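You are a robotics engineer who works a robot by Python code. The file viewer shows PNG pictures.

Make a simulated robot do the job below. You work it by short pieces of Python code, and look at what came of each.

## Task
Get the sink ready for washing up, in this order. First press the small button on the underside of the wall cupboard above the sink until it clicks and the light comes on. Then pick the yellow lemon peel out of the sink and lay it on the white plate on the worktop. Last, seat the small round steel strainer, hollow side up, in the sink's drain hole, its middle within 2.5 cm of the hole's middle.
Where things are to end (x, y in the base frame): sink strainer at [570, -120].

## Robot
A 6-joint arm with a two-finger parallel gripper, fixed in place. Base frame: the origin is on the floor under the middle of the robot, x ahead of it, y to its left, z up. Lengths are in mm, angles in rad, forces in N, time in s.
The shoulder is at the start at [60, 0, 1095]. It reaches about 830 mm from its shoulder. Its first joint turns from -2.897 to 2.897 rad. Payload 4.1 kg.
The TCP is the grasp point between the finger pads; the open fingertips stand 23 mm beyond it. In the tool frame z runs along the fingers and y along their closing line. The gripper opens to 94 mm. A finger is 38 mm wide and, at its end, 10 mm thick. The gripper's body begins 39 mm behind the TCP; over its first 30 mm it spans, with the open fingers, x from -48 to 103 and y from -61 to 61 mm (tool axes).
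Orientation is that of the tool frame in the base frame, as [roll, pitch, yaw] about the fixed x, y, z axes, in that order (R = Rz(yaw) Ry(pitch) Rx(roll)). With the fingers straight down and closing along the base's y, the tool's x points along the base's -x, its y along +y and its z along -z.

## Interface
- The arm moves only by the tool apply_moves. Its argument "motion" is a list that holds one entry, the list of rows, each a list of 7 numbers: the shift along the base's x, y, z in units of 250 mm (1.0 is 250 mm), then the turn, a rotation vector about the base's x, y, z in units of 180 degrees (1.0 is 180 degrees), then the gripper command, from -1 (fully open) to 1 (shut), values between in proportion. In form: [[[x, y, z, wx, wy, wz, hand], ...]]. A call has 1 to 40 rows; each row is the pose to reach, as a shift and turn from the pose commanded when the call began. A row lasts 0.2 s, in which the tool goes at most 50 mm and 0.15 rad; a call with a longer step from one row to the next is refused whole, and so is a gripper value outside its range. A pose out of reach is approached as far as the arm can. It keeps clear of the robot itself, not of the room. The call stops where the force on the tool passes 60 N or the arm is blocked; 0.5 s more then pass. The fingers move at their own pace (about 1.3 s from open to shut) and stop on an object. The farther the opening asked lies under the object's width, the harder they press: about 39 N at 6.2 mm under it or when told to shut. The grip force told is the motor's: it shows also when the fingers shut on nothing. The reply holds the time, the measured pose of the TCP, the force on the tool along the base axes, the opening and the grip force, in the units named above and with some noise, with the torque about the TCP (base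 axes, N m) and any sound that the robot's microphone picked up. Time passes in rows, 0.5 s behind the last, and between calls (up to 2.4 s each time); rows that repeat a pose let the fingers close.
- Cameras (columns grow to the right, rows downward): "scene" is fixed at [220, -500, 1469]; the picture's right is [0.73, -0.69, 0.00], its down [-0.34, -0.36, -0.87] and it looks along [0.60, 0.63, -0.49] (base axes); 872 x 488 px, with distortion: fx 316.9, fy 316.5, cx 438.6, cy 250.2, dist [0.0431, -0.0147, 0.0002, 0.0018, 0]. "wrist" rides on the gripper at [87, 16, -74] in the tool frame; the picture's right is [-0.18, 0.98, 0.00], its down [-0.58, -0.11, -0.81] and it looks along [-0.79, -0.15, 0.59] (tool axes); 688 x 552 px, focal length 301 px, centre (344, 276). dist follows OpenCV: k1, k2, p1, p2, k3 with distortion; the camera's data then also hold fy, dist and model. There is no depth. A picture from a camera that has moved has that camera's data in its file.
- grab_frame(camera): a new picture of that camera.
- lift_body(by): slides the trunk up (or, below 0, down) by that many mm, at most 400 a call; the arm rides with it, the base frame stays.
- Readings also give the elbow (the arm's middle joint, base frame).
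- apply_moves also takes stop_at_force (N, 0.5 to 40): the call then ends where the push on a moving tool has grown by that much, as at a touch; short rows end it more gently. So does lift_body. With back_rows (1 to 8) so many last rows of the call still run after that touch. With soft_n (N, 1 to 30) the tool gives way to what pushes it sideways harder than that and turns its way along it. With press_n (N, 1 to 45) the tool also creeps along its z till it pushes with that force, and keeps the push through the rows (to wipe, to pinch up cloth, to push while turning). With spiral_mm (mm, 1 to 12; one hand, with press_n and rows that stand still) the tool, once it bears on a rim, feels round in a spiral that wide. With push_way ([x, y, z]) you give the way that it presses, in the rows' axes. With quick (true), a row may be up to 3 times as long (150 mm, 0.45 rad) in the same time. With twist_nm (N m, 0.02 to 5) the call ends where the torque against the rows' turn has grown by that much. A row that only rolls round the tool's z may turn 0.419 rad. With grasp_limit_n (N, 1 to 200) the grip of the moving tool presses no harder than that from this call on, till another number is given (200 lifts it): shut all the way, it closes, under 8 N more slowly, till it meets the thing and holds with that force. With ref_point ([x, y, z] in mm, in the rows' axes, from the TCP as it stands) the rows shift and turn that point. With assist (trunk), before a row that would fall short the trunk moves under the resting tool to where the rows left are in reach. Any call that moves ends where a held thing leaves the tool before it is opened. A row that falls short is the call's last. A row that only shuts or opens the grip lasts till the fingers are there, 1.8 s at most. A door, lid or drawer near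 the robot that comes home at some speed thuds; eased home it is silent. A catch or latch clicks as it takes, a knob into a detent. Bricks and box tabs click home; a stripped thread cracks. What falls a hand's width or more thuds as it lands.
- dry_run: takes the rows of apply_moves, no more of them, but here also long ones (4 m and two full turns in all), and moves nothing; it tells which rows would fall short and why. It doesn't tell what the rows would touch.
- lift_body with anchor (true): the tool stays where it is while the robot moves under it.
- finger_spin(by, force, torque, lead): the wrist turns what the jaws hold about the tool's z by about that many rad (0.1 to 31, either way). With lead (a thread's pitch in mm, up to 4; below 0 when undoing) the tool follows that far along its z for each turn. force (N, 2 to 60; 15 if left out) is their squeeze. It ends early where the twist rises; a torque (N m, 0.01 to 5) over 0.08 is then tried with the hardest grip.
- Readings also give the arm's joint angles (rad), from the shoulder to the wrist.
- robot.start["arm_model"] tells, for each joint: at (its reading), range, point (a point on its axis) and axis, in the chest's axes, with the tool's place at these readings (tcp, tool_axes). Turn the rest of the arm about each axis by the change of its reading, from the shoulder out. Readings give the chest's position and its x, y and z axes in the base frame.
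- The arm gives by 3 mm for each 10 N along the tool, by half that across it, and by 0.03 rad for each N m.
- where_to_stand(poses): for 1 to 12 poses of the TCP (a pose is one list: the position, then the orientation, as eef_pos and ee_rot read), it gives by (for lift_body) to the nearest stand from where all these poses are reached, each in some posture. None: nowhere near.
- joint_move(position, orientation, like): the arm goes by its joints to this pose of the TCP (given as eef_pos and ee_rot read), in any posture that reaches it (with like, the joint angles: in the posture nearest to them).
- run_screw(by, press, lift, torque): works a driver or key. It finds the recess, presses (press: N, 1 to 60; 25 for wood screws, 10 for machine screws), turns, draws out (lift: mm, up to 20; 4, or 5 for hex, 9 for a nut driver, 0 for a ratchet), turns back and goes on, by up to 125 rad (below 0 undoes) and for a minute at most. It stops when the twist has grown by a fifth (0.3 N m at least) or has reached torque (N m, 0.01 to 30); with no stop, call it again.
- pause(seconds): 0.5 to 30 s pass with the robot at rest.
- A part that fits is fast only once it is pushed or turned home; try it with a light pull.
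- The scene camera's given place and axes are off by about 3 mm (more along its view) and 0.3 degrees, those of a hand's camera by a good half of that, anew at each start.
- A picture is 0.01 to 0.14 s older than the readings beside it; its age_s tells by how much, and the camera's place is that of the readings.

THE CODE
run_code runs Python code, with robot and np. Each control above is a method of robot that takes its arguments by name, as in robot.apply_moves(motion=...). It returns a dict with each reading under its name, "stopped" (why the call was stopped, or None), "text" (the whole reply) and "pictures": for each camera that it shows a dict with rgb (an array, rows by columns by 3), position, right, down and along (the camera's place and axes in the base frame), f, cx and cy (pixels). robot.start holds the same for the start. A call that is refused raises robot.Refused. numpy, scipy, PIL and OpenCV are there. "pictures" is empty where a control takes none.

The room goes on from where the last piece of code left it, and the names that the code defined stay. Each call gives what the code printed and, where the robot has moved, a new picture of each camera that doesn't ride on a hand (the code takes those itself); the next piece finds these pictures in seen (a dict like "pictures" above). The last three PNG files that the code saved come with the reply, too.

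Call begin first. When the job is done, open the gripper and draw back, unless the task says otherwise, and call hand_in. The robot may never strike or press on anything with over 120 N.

Request:
begin()

```text
The code runs in /workdir/runs/start0.
time: 0.0
eef_pos: [407.4, 1.9, 1221.7]
ee_rot: [-3.141, 0.0, 3.142]
contact_force: [-0.1, 0.3, 1.1]
torque: [0.02, 0.01, 0.0]
finger_gap: 94.1
finger_force: 0.0
joint angles: [-0.007, -0.087, 0.0, 1.796, 0.0, 1.433, 0.007]
elbow: [70.2, -1.9, 1407.5]
trunk travel left (down, up): [-525.0, 65.0]
chest position: [1.1, 0.2, 1093.6]
chest axes: [[1.0, 0.0, 0.0], [0.0, 1.0, -0.0001], [0.0, 0.0001, 1.0]]
at 0 s; pictures: scene
```

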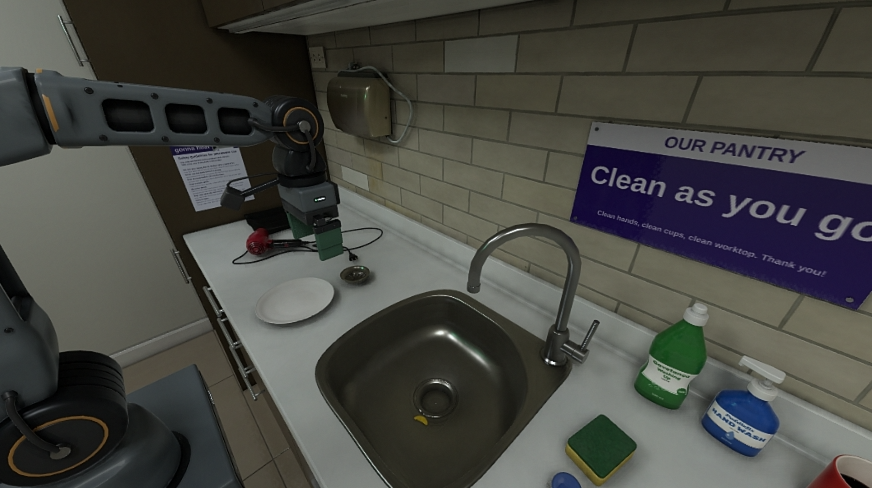

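```python
from PIL import Image
print(robot.start.keys())
for k,v in robot.start.items():
    if k!='pictures': print(k, v)
p=robot.start['pictures']
for c in p: print(c,{k:v for k,v in p[c].items() if k!='rgb'})
w=robot.grab_frame(camera='wrist')
print(w.keys()); print(w['text'])
pw=w['pictures']['wrist']
print({k:v for k,v in pw.items() if k!='rgb'})
Image.fromarray(pw['rgb']).save('w.png')
im=Image.fromarray(p['scene']['rgb']); im.resize((1744,976),Image.LANCZOS).save('s.png')
```

```text
dict_keys(['stopped', 'text', 'time', 'eef_pos', 'ee_rot', 'contact_force', 'torque', 'finger_gap', 'finger_force', 'joint angles', 'elbow', 'trunk travel left (down, up)', 'chest position', 'chest axes', 'pictures', 'arm_model'])
stopped None
text time: 0.0
eef_pos: [407.4, 1.9, 1221.7]
ee_rot: [-3.141, 0.0, 3.142]
contact_force: [-0.1, 0.3, 1.1]
torque: [0.02, 0.01, 0.0]
finger_gap: 94.1
finger_force: 0.0
joint angles: [-0.007, -0.087, 0.0, 1.796, 0.0, 1.433, 0.007]
elbow: [70.2, -1.9, 1407.5]
trunk travel left (down, up): [-525.0, 65.0]
chest position: [1.1, 0.2, 1093.6]
chest axes: [[1.0, 0.0, 0.0], [0.0, 1.0, -0.0001], [0.0, 0.0001, 1.0]]
time 0.0
eef_pos [407.4, 1.9, 1221.7]
ee_rot [-3.141, 0.0, 3.142]
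contact_force [-0.1, 0.3, 1.1]
torque [0.02, 0.01, 0.0]
finger_gap 94.1
finger_force 0.0
joint angles [-0.007, -0.087, 0.0, 1.796, 0.0, 1.433, 0.007]
elbow [70.2, -1.9, 1407.5]
trunk travel left (down, up) [-525.0, 65.0]
chest position [1.1, 0.2, 1093.6]
chest axes [[1.0, 0.0, 0.0], [0.0, 1.0, -0.0001], [0.0, 0.0001, 1.0]]
arm_model {'at': [-0.00646, -0.08796, 0.0, 1.79647, 0.0, 1.43309, 0.00646], 'range': [[-2.86234, 2.86234], [-1.46608, 2.05949], [0.0, 0.0], [0.03491, 2.56563], [-2.86234, 2.86234], [-2.00713, 2.00713], [-3.00197, 3.00197]], 'point': [[60.0, -0.1, -160.8], [60.0, -0.1, 0.1], [51.8, -0.1, 93.4], [68.7, 0.0, 314.2], [180.4, 0.7, 335.3], [407.3, 2.2, 303.9], [407.3, 2.2, 233.9]], 'axis': [[0.0, 0.0001, -1.0], [-0.0064, 1.0, 0.0001], [0.0, 0.0, 0.0], [-0.0064, 1.0, 0.0001], [0.9905, 0.0064, -0.1372], [-0.0065, 1.0, 0.0], [0.0, 0.0, -1.0]], 'slides': [False, False, False, False, False, False, False], 'tcp': [407.3, 2.2, 126.9], 'tool_axes': [[-1.0, -0.0001, 0.0], [-0.0001, 1.0, 0.0], [0.0, 0.0, -1.0]]}
scene {'position': array([ 220., -500., 1469.]), 'right': array([ 0.7258, -0.6879,  0.    ]), 'down': array([-0.3365, -0.3551, -0.8721]), 'along': array([ 0.5999,  0.633 , -0.4893]), 'f': 316.9, 'cx': 438.6, 'cy': 250.2, 'fy': 316.5, 'dist': array([ 0.0431, -0.0147,  0.0002,  0.0018,  0.    ]), 'model': 'radial', 'age_s': 0.057}
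wrist {'position': array([ 321.4,   19. , 1296. ]), 'right': array([1.836e-01, 9.830e-01, 2.000e-04]), 'down': array([ 0.5809, -0.1086,  0.8067]), 'along': array([ 0.793 , -0.1479, -0.591 ]), 'f': 301.3, 'cx': 344.0, 'cy': 276.0, 'age_s': 0.051}
dict_keys(['stopped', 'text', 'taken', 'pictures'])
taken
{'position': array([ 321.4,   19. , 1296. ]), 'right': array([1.836e-01, 9.830e-01, 2.000e-04]), 'down': array([ 0.5809, -0.1086,  0.8067]), 'along': array([ 0.793 , -0.1479, -0.591 ]), 'f': 301.3, 'cx': 344.0, 'cy': 276.0, 'age_s': 0.051}
at 0 s; pictures: w.png, s.png
```

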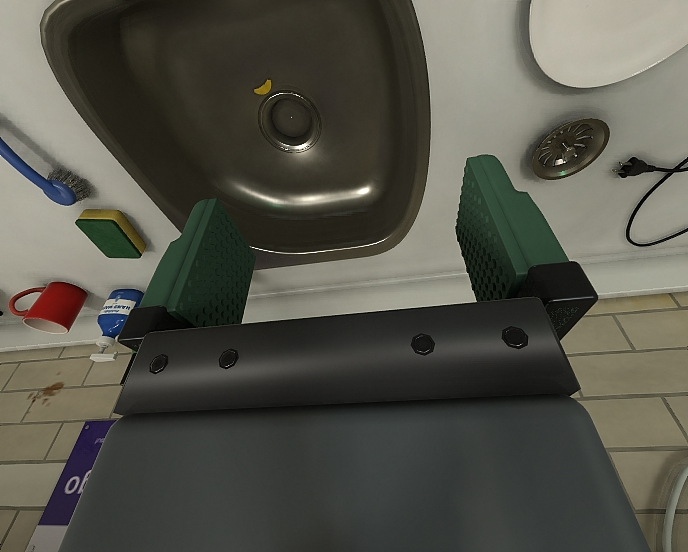

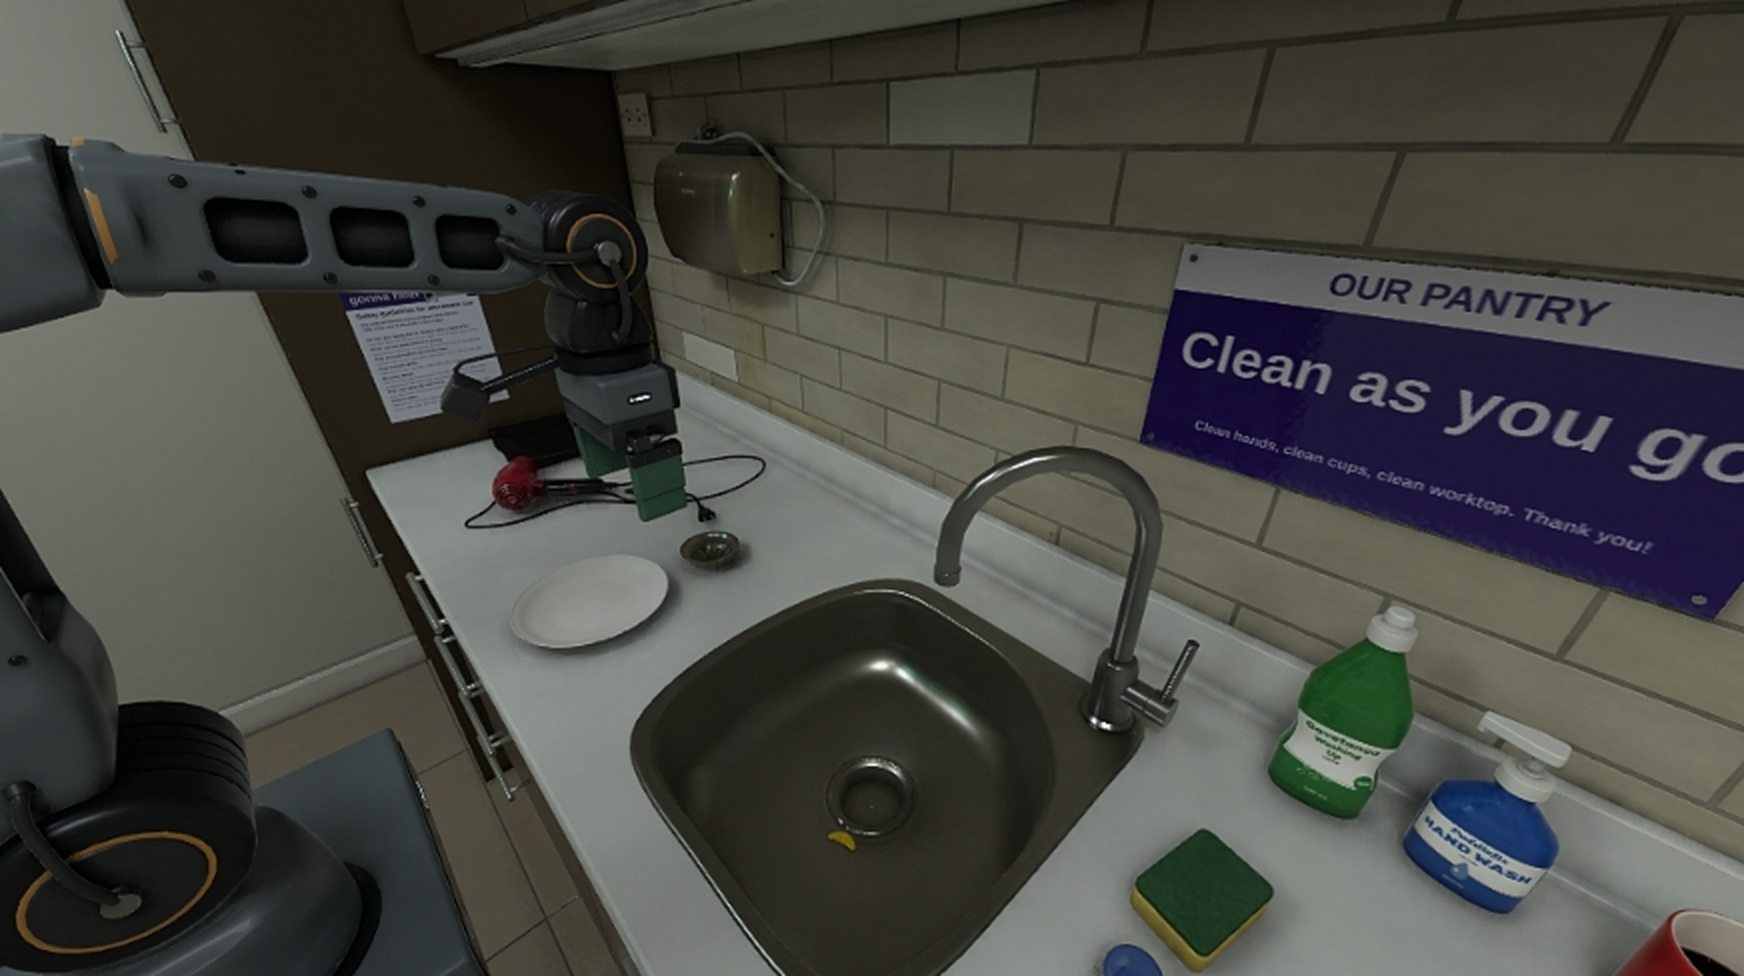

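```python
import cv2
from scipy.spatial.transform import Rotation as Rot
np.set_printoptions(precision=3,suppress=True)
def ray(p,u,v):
    if 'dist' in p and p['dist'] is not None:
        K=np.array([[p['f'],0,p['cx']],[0,p.get('fy',p['f']),p['cy']],[0,0,1]])
        x,y=cv2.undistortPoints(np.array([[[u,v]]],float),K,np.array(p['dist'],float))[0,0]
    else:
        x=(u-p['cx'])/p['f'];y=(v-p['cy'])/p['f']
    d=np.array(p['along'])+x*np.array(p['right'])+y*np.array(p['down'])
    return np.array(p['position'],float),d/np.linalg.norm(d)
def onplane(p,u,v,val,ax=2):
    o,d=ray(p,u,v);return o+d*(val-o[ax])/d[ax]
def tri(obs):
    A=np.zeros((3,3));b=np.zeros(3);rs=[]
    for p,u,v in obs:
        o,d=ray(p,u,v);M=np.eye(3)-np.outer(d,d);A+=M;b+=M@o;rs.append((o,M))
    X=np.linalg.solve(A,b)
    return X,np.array([np.linalg.norm(M@(X-o)) for o,M in rs])
def proj(p,X):
    X=np.atleast_2d(X)-np.array(p['position'])
    c=np.stack([X@p['right'],X@p['down'],X@p['along']],1)
    if 'dist' in p:
        K=np.array([[p['f'],0,p['cx']],[0,p.get('fy',p['f']),p['cy']],[0,0,1]])
        return cv2.projectPoints(c,np.zeros(3),np.zeros(3),K,np.array(p['dist'],float))[0][:,0]
    return np.stack([p['cx']+p['f']*c[:,0]/c[:,2],p['cy']+p['f']*c[:,1]/c[:,2]],1)
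S0=robot.start['pictures']['scene'];W0=pw
print('drain',tri([(S0,435.5,398),(W0,290,121)]))
print('peel',tri([(S0,421,420),(W0,264,88)]))
print('strainer',tri([(S0,355,274),(W0,570,149)]))
print('plug',tri([(S0,353,257),(W0,632,167)]))
print('sponge',tri([(S0,602,446),(W0,108,237)]))
for n,uv in dict(plate=(295,300),tapbase=(555,358),wt_corner=(183,235),wt_front=(317,480),upstand=(470,262)).items(): print(n,onplane(S0,*uv,905))
for x in (850,900,950):
    print(x,onplane(S0,306,35,x,0),onplane(S0,530,2,x,0))
```

```text
drain (array([ 566.108, -123.379,  761.845]), array([0.18, 0.18]))
peel (array([ 502.719, -144.841,  769.132]), array([2.349, 2.349]))
strainer (array([596.018, 272.97 , 924.182]), array([0.537, 0.537]))
plug (array([646.833, 374.371, 919.932]), array([1.773, 1.773]))
sponge (array([ 626.491, -461.363,  926.317]), array([0.017, 0.017]))
plate [418.936 300.05  905.   ]
tapbase [ 760.144 -309.984  905.   ]
wt_corner [ 270.619 1004.601  905.   ]
wt_front [ 264.164 -174.763  905.   ]
upstand [932.539  96.319 905.   ]
850 [ 850.     881.974 1579.995] [ 850.     -77.438 1575.453]
900 [ 900.     991.655 1588.804] [ 900.     -43.901 1583.902]
950 [ 950.    1101.335 1597.614] [ 950.     -10.364 1592.351]
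at 0 s; pictures: none, as the robot has not moved
```

```python
last=robot.start
def RR(r): return Rot.from_euler('xyz',r['ee_rot'])
def cur(): return np.array(last['eef_pos'],float),RR(last)
GRIP=-1.0
def rows_to(pos,R=None,g=None,step=30,astep=0.1,hold=0,frm=None):
    p0,R0=frm if frm else cur()
    if R is None:R=R0
    if g is None:g=GRIP
    d=np.array(pos,float)-p0; w=(R*R0.inv()).as_rotvec()
    n=int(max(1,np.ceil(np.linalg.norm(d)/step),np.ceil(np.linalg.norm(w)/astep)))
    rows=[list(d*(i/n)/250)+list(w*(i/n)/np.pi)+[g] for i in range(1,n+1)]
    rows+= [rows[-1]]*hold
    return [[float(x) for x in r] for r in rows]
def show(r):
    print('t',r['time'],'pos',r['eef_pos'],'rot',r['ee_rot'],'F',r['contact_force'],'T',r['torque'],'gap',r['finger_gap'],'gf',r['finger_force'],'q',r['joint angles'],'elb',r['elbow'],'stopped',r['stopped'])
    known=('time','eef_pos','ee_rot','contact_force','torque','finger_gap','finger_force','joint angles','elbow','trunk travel','chest')
    for l in r['text'].split('\n'):
        if not l.startswith(known): print('   >',l)
def do(rows,quiet=False,**kw):
    global last
    r=robot.apply_moves(motion=[rows],**kw); last=r
    if not quiet: show(r)
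    return r
def go(pos,R=None,g=None,step=30,astep=0.1,hold=0,quiet=False,**kw):
    global GRIP
    if g is not None: GRIP=g
    return do(rows_to(pos,R,g,step,astep,hold),quiet=quiet,**kw)
def dry(pos,R=None,**k):
    r=robot.dry_run(motion=[rows_to(pos,R,**k)]); print(r['text']); return r
def wshot(name='w.png',scale=2,gain=1.0):
    p=robot.grab_frame(camera='wrist')['pictures']['wrist']
    a=np.clip(p['rgb']*float(gain),0,255).astype(np.uint8)
    im=Image.fromarray(a); im.resize((int(im.width*scale),int(im.height*scale)),Image.LANCZOS).save(name)
    return p
def crop(p,u,v,r=60,scale=8,name='c.png',gain=1.0):
    a=np.clip(p['rgb']*float(gain),0,255).astype(np.uint8)
    im=Image.fromarray(a).crop((u-r,v-r,u+r,v+r)); im.resize((2*r*scale,2*r*scale),Image.BICUBIC).save(name)
Rdown=Rot.from_matrix(np.array([[-1,0,0],[0,1,0],[0,0,-1]]))
def Ry(d): return Rot.from_euler('y',d,degrees=True)
def Rz(d): return Rot.from_euler('z',d,degrees=True)
def Rx(d): return Rot.from_euler('x',d,degrees=True)
dry([500,0,1330],Ry(-90)*Rdown)
dry([480,0,1330],Ry(-100)*Rdown)
```

```text
every row is in reach
every row is in reach
at 0 s; pictures: scene
```

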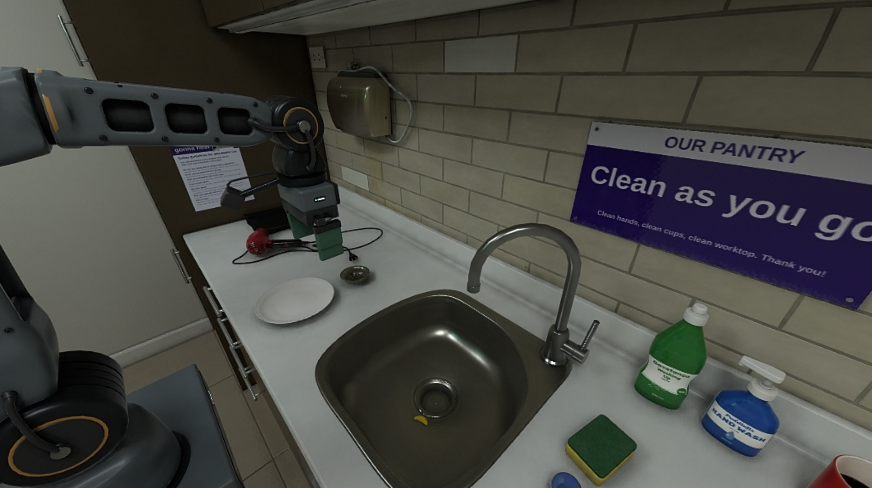

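```python
r=go([500,0,1300],Ry(-90)*Rdown,hold=2)
W1=wshot(gain=1.3)
```

```text
t 3.9 pos [499.3, 0.1, 1299.4] rot [-1.784, 1.57, -1.782] F [0.2, -0.1, 0.8] T [0.0, 0.0, 0.01] gap 94.1 gf 0.0 q [0.002, -0.309, 0.0, 2.299, -0.009, -0.419, 0.005] elb [0.5, 0.1, 1404.2] stopped None
   > mean force: [0.08, -0.08, -0.08]
   > joints allow a turn about the tool's z of: [2.967, -2.967]
at 4 s; pictures: scene, w.png
```

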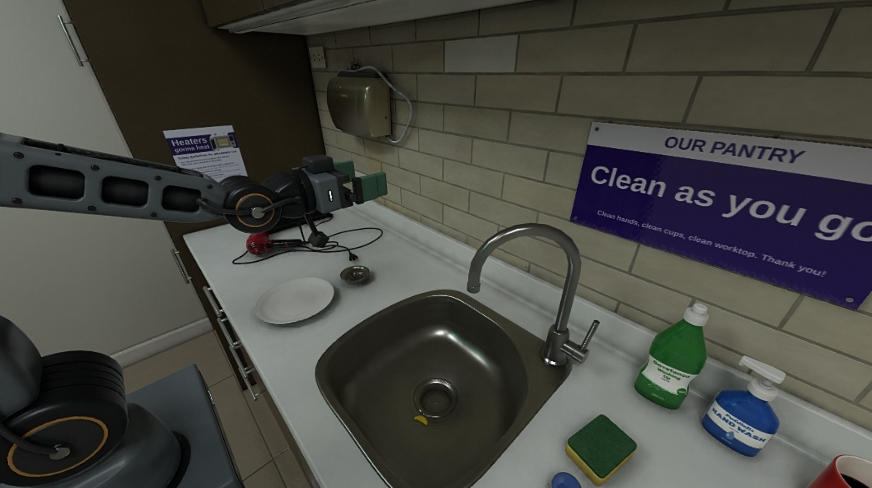

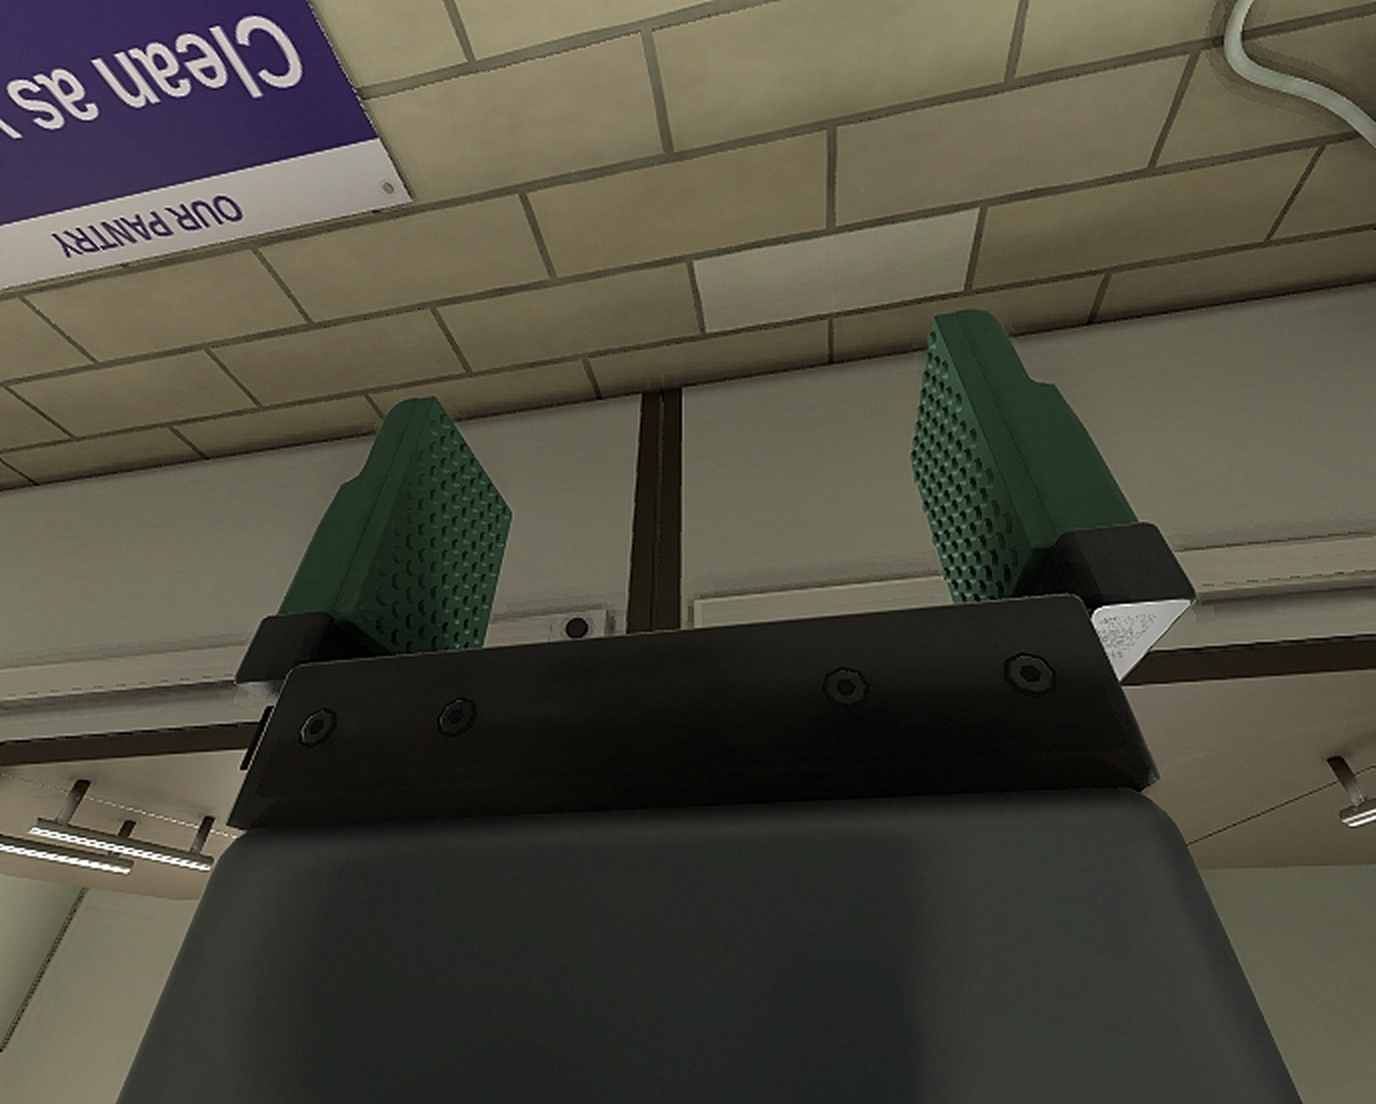

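```python
print(onplane(W1,288.5,314,1570))
r=go([510,-60,1390],Ry(-125)*Rdown,hold=2)
W2=wshot(gain=1.3)
```

```text
[ 634.641 -129.783 1570.   ]
t 6.0 pos [512.1, -61.8, 1390.5] rot [0.003, 0.955, 0.005] F [0.2, 0.0, 0.0] T [0.0, -0.01, -0.01] gap 94.1 gf 0.0 q [0.195, -0.124, 0.0, 2.164, -0.178, -1.1, 0.197] elb [58.2, 0.3, 1407.8] stopped None
   > mean force: [-0.18, 0.14, 0.26]
   > joints allow a turn about the tool's z of: [2.793, -3.142]
at 6 s; pictures: scene, w.png
```

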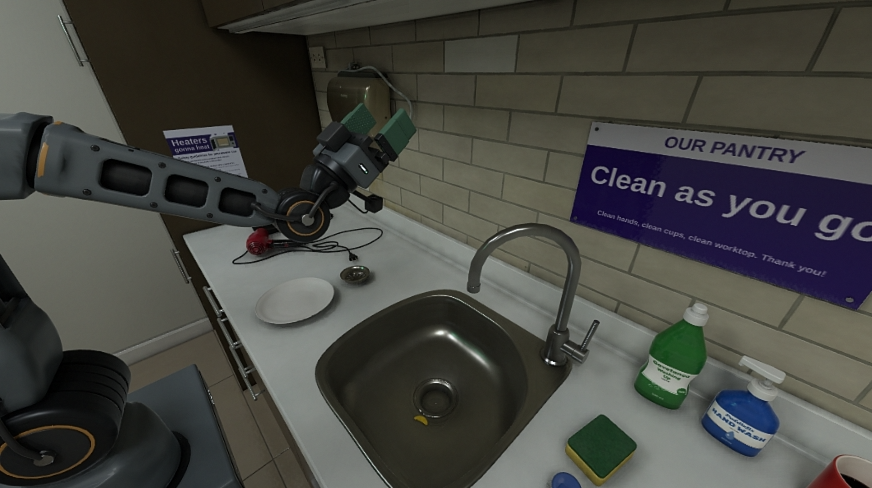

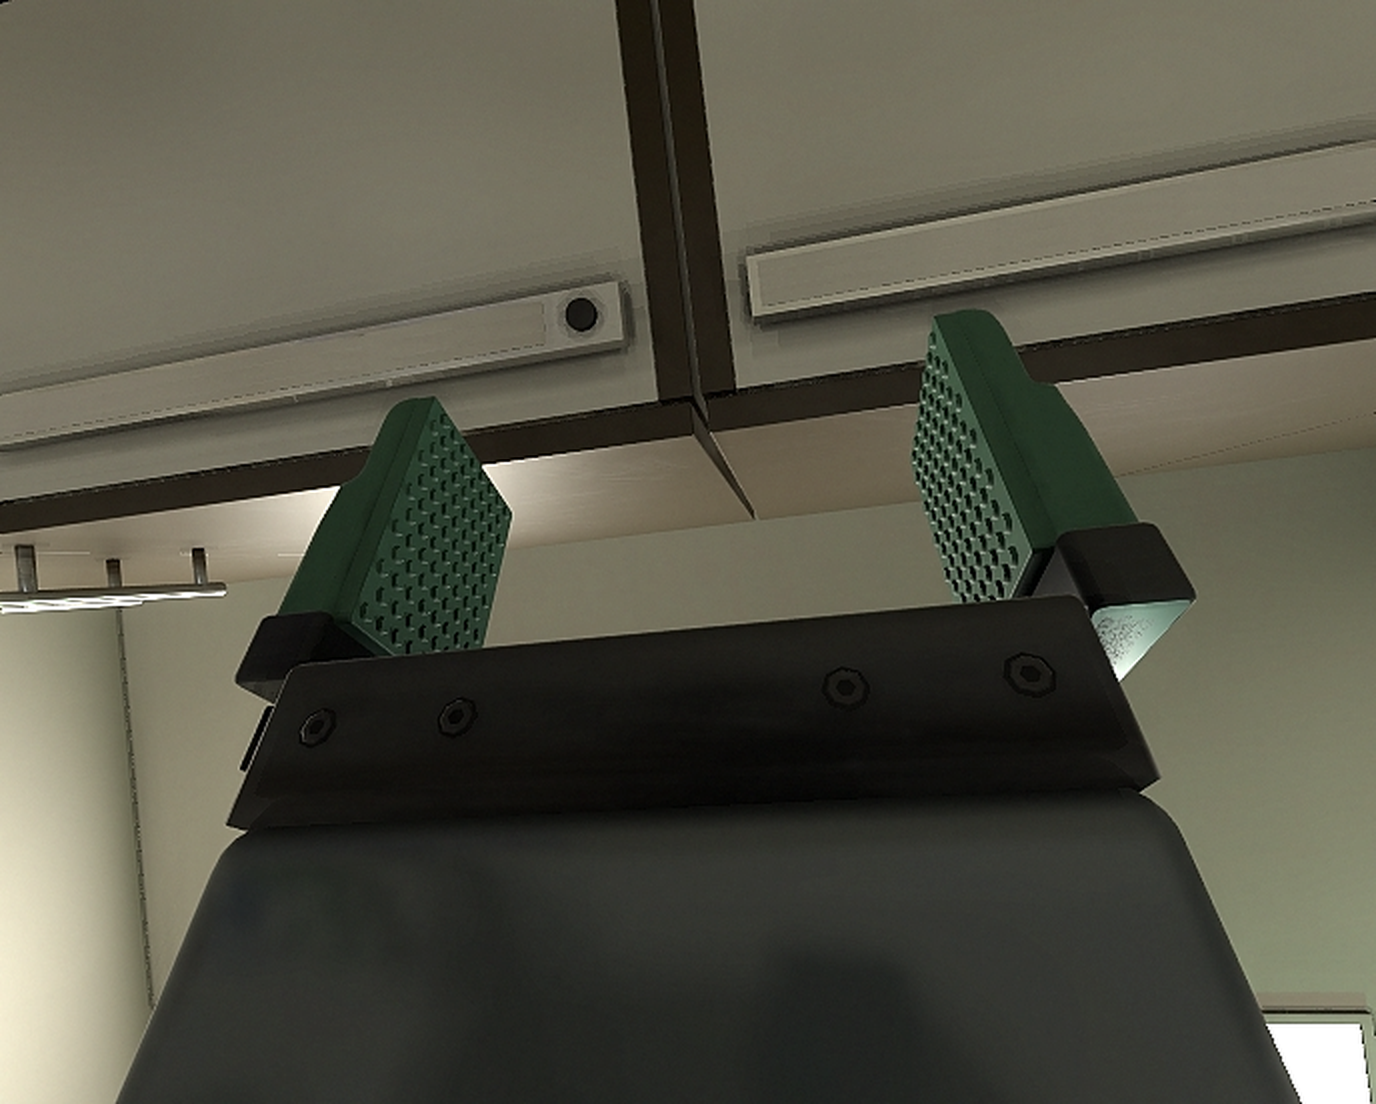

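```python
def dark_centroid(p,u,v,r=14,th=None):
    g=p['rgb'].astype(float).mean(2)[v-r:v+r+1,u-r:u+r+1]
    th=th or (g.min()+np.median(g))/2
    m=(g<th).astype(np.uint8)
    n,lab,st,ce=cv2.connectedComponentsWithStats(m)
    k=lab[r,r]; return ce[k]+[u-r,v-r], st[k]
c1=dark_centroid(W1,288,314,10);c2=dark_centroid(W2,290,157);print(c1,c2)
B,e=tri([(W1,*c1[0]),(W2,*c2[0])]);print(B,e)
print('diam',np.linalg.norm(B-W2['position'])*c2[1][2]/W2['f'])
for a in (-150,-165,-180):
    print(a);dry(B+[0,0,-70],Ry(a)*Rdown)
    print(robot.where_to_stand(poses=[list(B+[0,0,-20])+list((Ry(a)*Rdown).as_euler('xyz'))])['text'])
crop(W2,290,157,40,10,gain=1.5)
```

```text
(array([287.943, 313.69 ]), array([ 5,  5, 11, 10, 87], dtype=int32)) (array([290.201, 156.89 ]), array([  7,   6,  16,  17, 209], dtype=int32))
[ 639.148 -132.888 1576.121] [0.427 0.427]
diam 18.043789223255885
-150
every row is in reach
by: 0.0
-165
every row is in reach
by: None
-180
every row is in reach
by: None
at 6 s; pictures: scene, c.png
```

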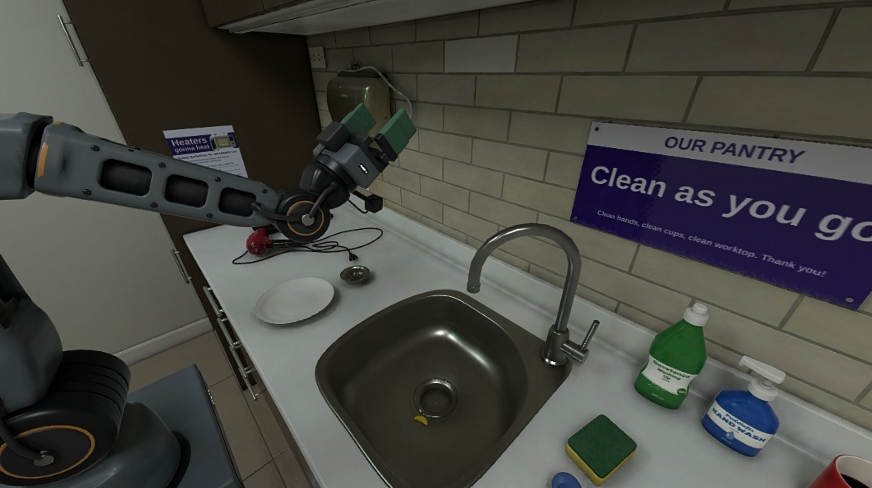

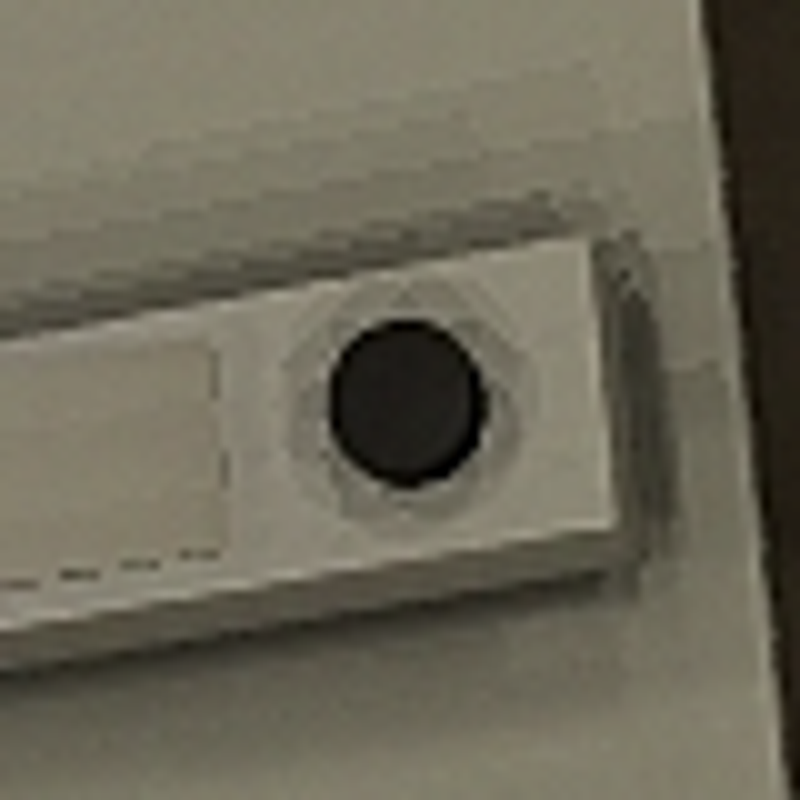

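```python
Rb=Ry(-150)*Rdown
off=Rb.apply([-18,0,22.5]);print(off)
r=go(B-off+[0,0,-70],Rb,hold=2)
W3=wshot('w3.png',gain=1.3)
print(proj(W3,B))
r=go(cur()[0],None,g=1,hold=3)
W4=wshot(gain=1.3)
```

```text
[-4.338  0.    28.486]
t 7.9 pos [642.2, -130.0, 1476.2] rot [0.002, 0.528, -0.001] F [0.0, 0.1, 0.0] T [0.0, -0.02, 0.03] gap 94.1 gf 0.1 q [0.258, 0.463, 0.0, 1.318, -0.133, -1.269, 0.264] elb [224.4, -43.7, 1357.2] stopped None
   > mean force: [0.44, -0.13, 0.34]
   > joints allow a turn about the tool's z of: [2.618, -3.142]
[[353.332 209.63 ]]
t 10.3 pos [641.9, -129.6, 1476.2] rot [0.002, 0.528, -0.001] F [-0.7, -0.2, -0.1] T [-0.03, 0.0, -0.03] gap 0.1 gf 30.7 q [0.258, 0.463, 0.0, 1.318, -0.133, -1.269, 0.264] elb [224.4, -43.7, 1357.2] stopped None
   > mean force: [0.06, 0.04, 0.01]
   > joints allow a turn about the tool's z of: [2.618, -3.142]
at 10 s; pictures: scene, w3.png, w.png
```

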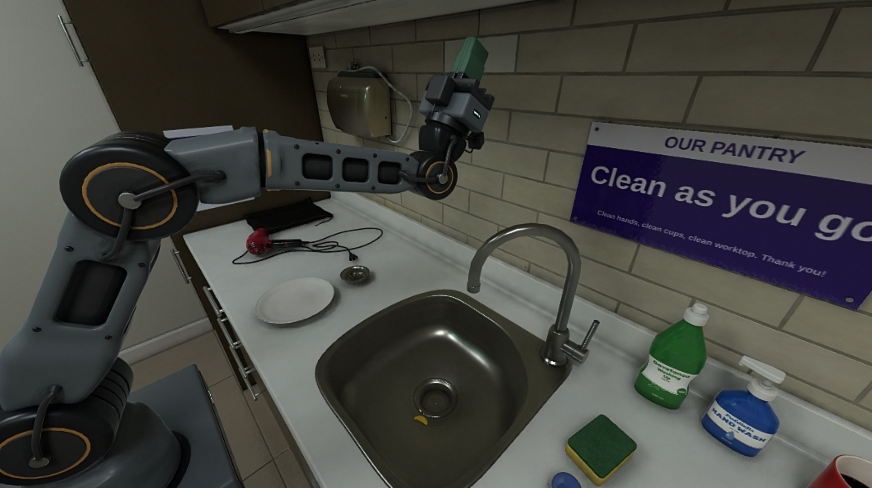

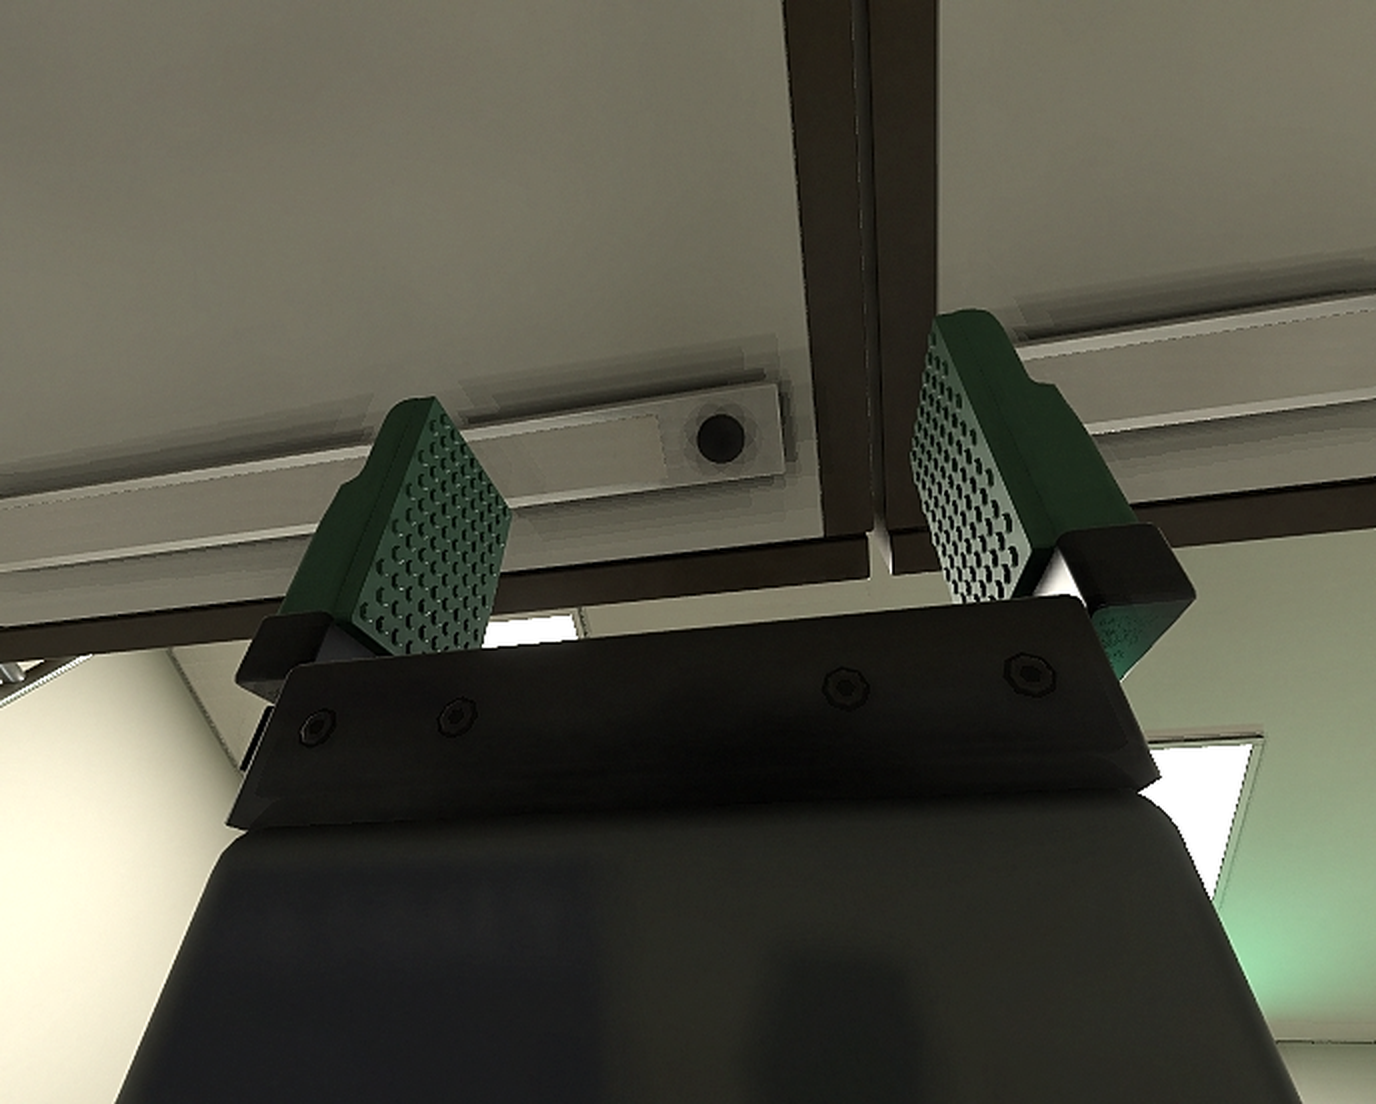

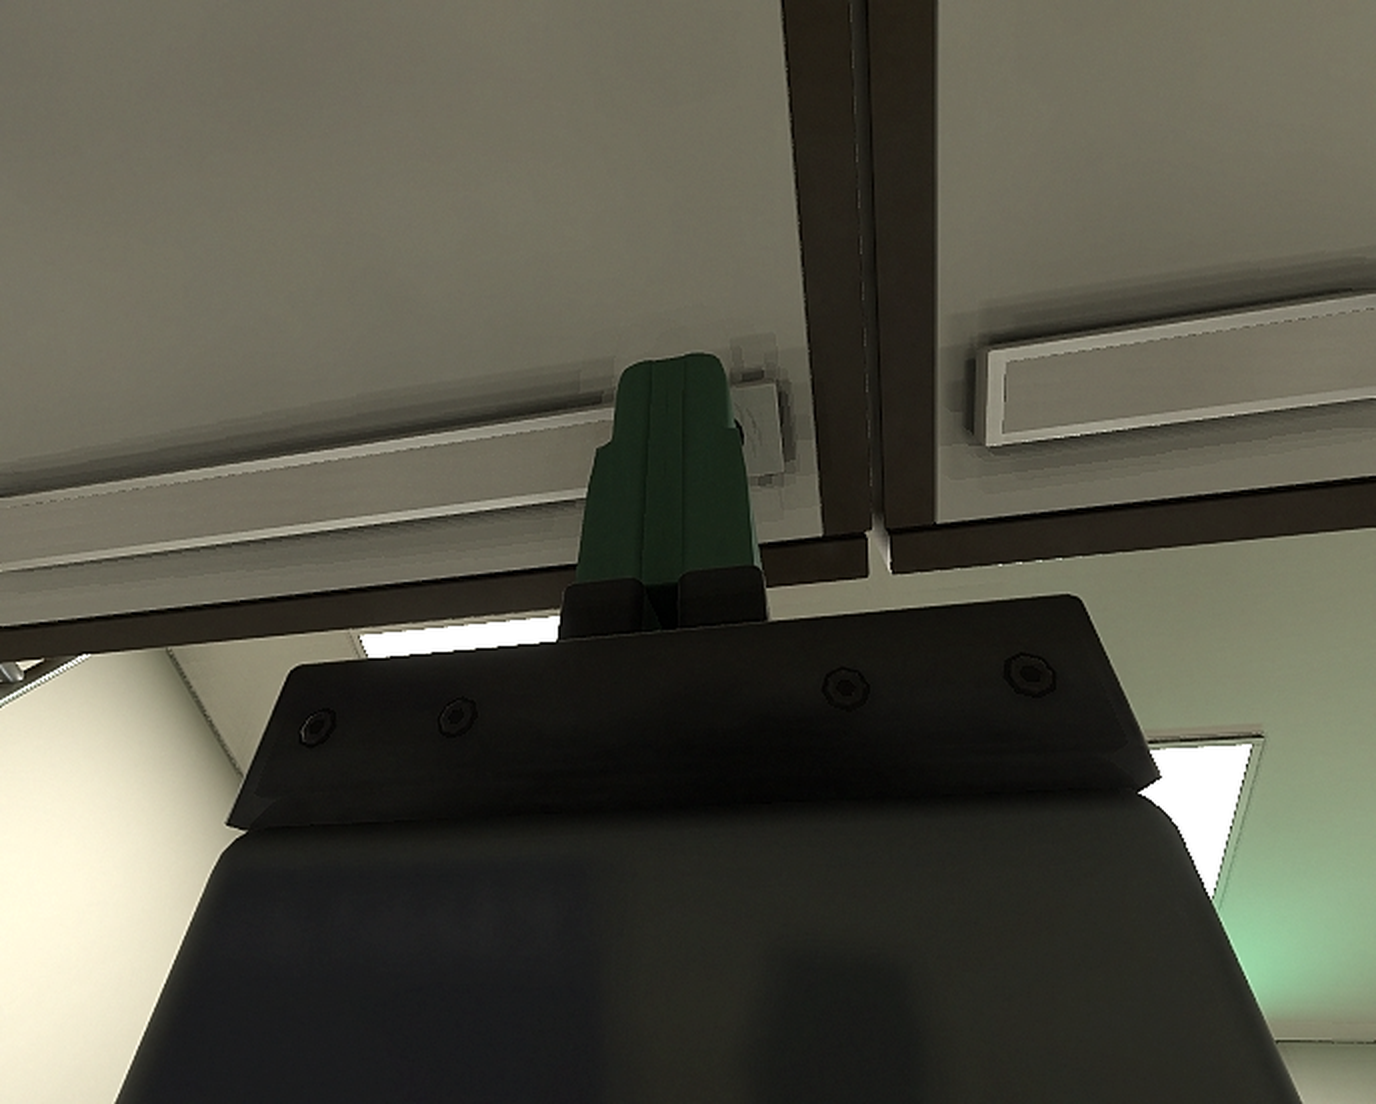

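```python
c3=dark_centroid(W3,360,219,18);print(c3)
obs=[(W1,*c1[0]),(W2,*c2[0]),(W3,*c3[0])]
print(tri(obs));print(tri(obs[1:]));print(tri([obs[0],obs[2]]))
for W in (W1,W2,W3,W4): print({k:v for k,v in W.items() if k!='rgb'})
p0,R0=cur()
for t in ([19,0,23],[-19,0,23],[19,10,23],[19,-10,23],[19,47,23],[-19,47,23],[19,-47,23],[-19,-47,23]):
    print(t,2*proj(W4,p0+R0.apply(t)))
```

```text
(array([360.004, 218.972]), array([  7,   6,  23,  25, 459], dtype=int32))
(array([ 634.13 , -129.139, 1566.432]), array([0.895, 0.932, 0.695]))
(array([ 634.43 , -128.797, 1564.905]), array([0.487, 0.487]))
(array([ 633.821, -129.037, 1567.335]), array([0.56, 0.56]))
{'position': array([ 424.5,   16. , 1213. ]), 'right': array([-0.002,  0.984,  0.181]), 'down': array([-0.806, -0.108,  0.582]), 'along': array([ 0.592, -0.145,  0.793]), 'f': 301.3, 'cx': 344.0, 'cy': 276.0, 'age_s': 0.036}
{'position': array([ 502.9,  -44.7, 1277.6]), 'right': array([-0.108,  0.982,  0.152]), 'down': array([-0.994, -0.111,  0.009]), 'along': array([ 0.026, -0.15 ,  0.988]), 'f': 301.3, 'cx': 344.0, 'cy': 276.0, 'age_s': 0.038}
{'position': array([ 678.5, -113.2, 1368.2]), 'right': array([-0.157,  0.983,  0.094]), 'down': array([-0.909, -0.107, -0.402]), 'along': array([-0.385, -0.149,  0.911]), 'f': 301.3, 'cx': 344.0, 'cy': 276.0, 'age_s': 0.03}
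{'position': array([ 678.2, -112.9, 1368.2]), 'right': array([-0.157,  0.983,  0.094]), 'down': array([-0.909, -0.107, -0.402]), 'along': array([-0.385, -0.149,  0.911]), 'f': 301.3, 'cx': 344.0, 'cy': 276.0, 'age_s': 0.054}
[19, 0, 23] [[666.447 348.881]]
[-19, 0, 23] [[700.293 484.454]]
[19, 10, 23] [[719.075 340.326]]
[19, -10, 23] [[615.174 357.217]]
[19, 47, 23] [[926.501 306.604]]
[-19, 47, 23] [[904.788 458.385]]
[19, -47, 23] [[436.409 386.279]]
[-19, -47, 23] [[514.682 508.115]]
at 10 s; pictures: none, as the robot has not moved
```

```python
B=tri(obs)[0]
r=go(B-off+[0,0,-16],Rb,step=12,hold=3,stop_at_force=5)
p0,R0=cur();print('tip',p0+R0.apply([-18,0,22.5]))
W5=wshot(gain=1.3)
```

```text
t 12.9 pos [639.7, -129.3, 1523.2] rot [0.002, 0.528, -0.001] F [-0.1, -0.3, 0.0] T [0.04, -0.01, 0.02] gap 0.1 gf 30.6 q [0.257, 0.447, 0.0, 1.201, -0.138, -1.138, 0.281] elb [220.3, -41.1, 1361.9] stopped None
   > mean force: [0.25, -0.25, -0.07]
   > joints allow a turn about the tool's z of: [2.618, -3.142]
tip [ 635.487 -129.341 1551.704]
at 13 s; pictures: scene, w.png
```

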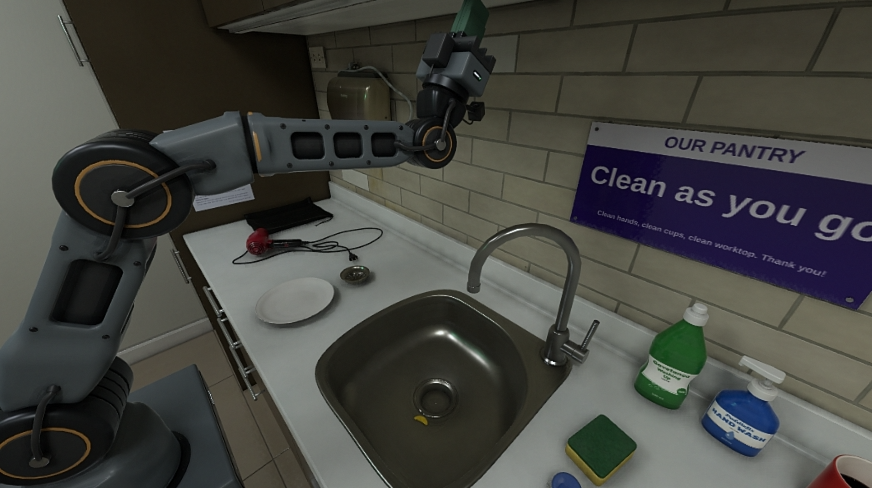

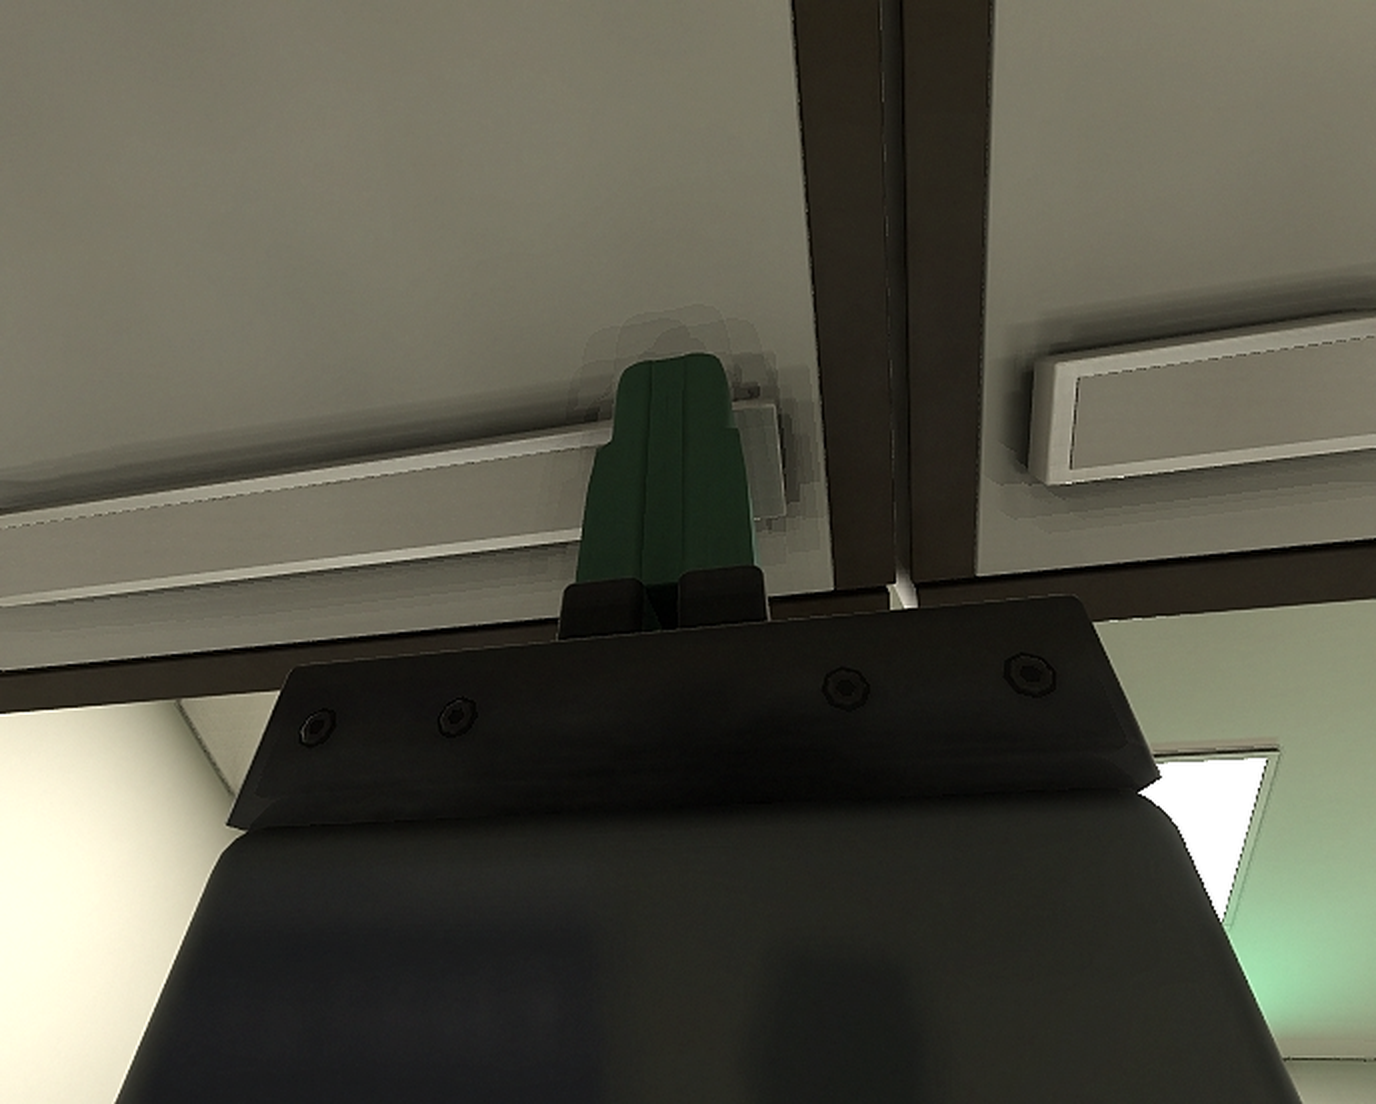

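```python
rows=[[-1.0/250,0,(6+0.8*i)/250,0,0,0,1] for i in range(0,26)]
top=rows[-1][2]
rows+= [[-1.0/250,0,top-d/250,0,0,0,1] for d in (6,14,22)]
r=do(rows,stop_at_force=10,back_rows=3)
print(r['text'])
W6=wshot(gain=1.0)
```

```text
t 17.6 pos [638.0, -130.1, 1514.5] rot [0.002, 0.528, -0.001] F [-0.7, 0.4, -0.4] T [-0.02, 0.02, 0.01] gap 0.1 gf 30.5 q [0.26, 0.443, 0.0, 1.234, -0.138, -1.168, 0.279] elb [218.5, -44.2, 1361.0] stopped None
   > joints allow a turn about the tool's z of: [2.618, -3.142]
   > a touch in row 16; it went on from row 27
   > heard: click
time: 17.6
eef_pos: [638.0, -130.1, 1514.5]
ee_rot: [0.002, 0.528, -0.001]
contact_force: [-0.7, 0.4, -0.4]
torque: [-0.02, 0.02, 0.01]
finger_gap: 0.1
finger_force: 30.5
joint angles: [0.26, 0.443, 0.0, 1.234, -0.138, -1.168, 0.279]
elbow: [218.5, -44.2, 1361.0]
joints allow a turn about the tool's z of: [2.618, -3.142]
a touch in row 16; it went on from row 27
trunk travel left (down, up): [-525.0, 65.0]
chest position: [1.2, 0.1, 1093.6]
chest axes: [[1.0, 0.0, -0.0001], [0.0, 1.0, 0.0], [0.0001, 0.0, 1.0]]
heard: click
at 18 s; pictures: scene, w.png
```

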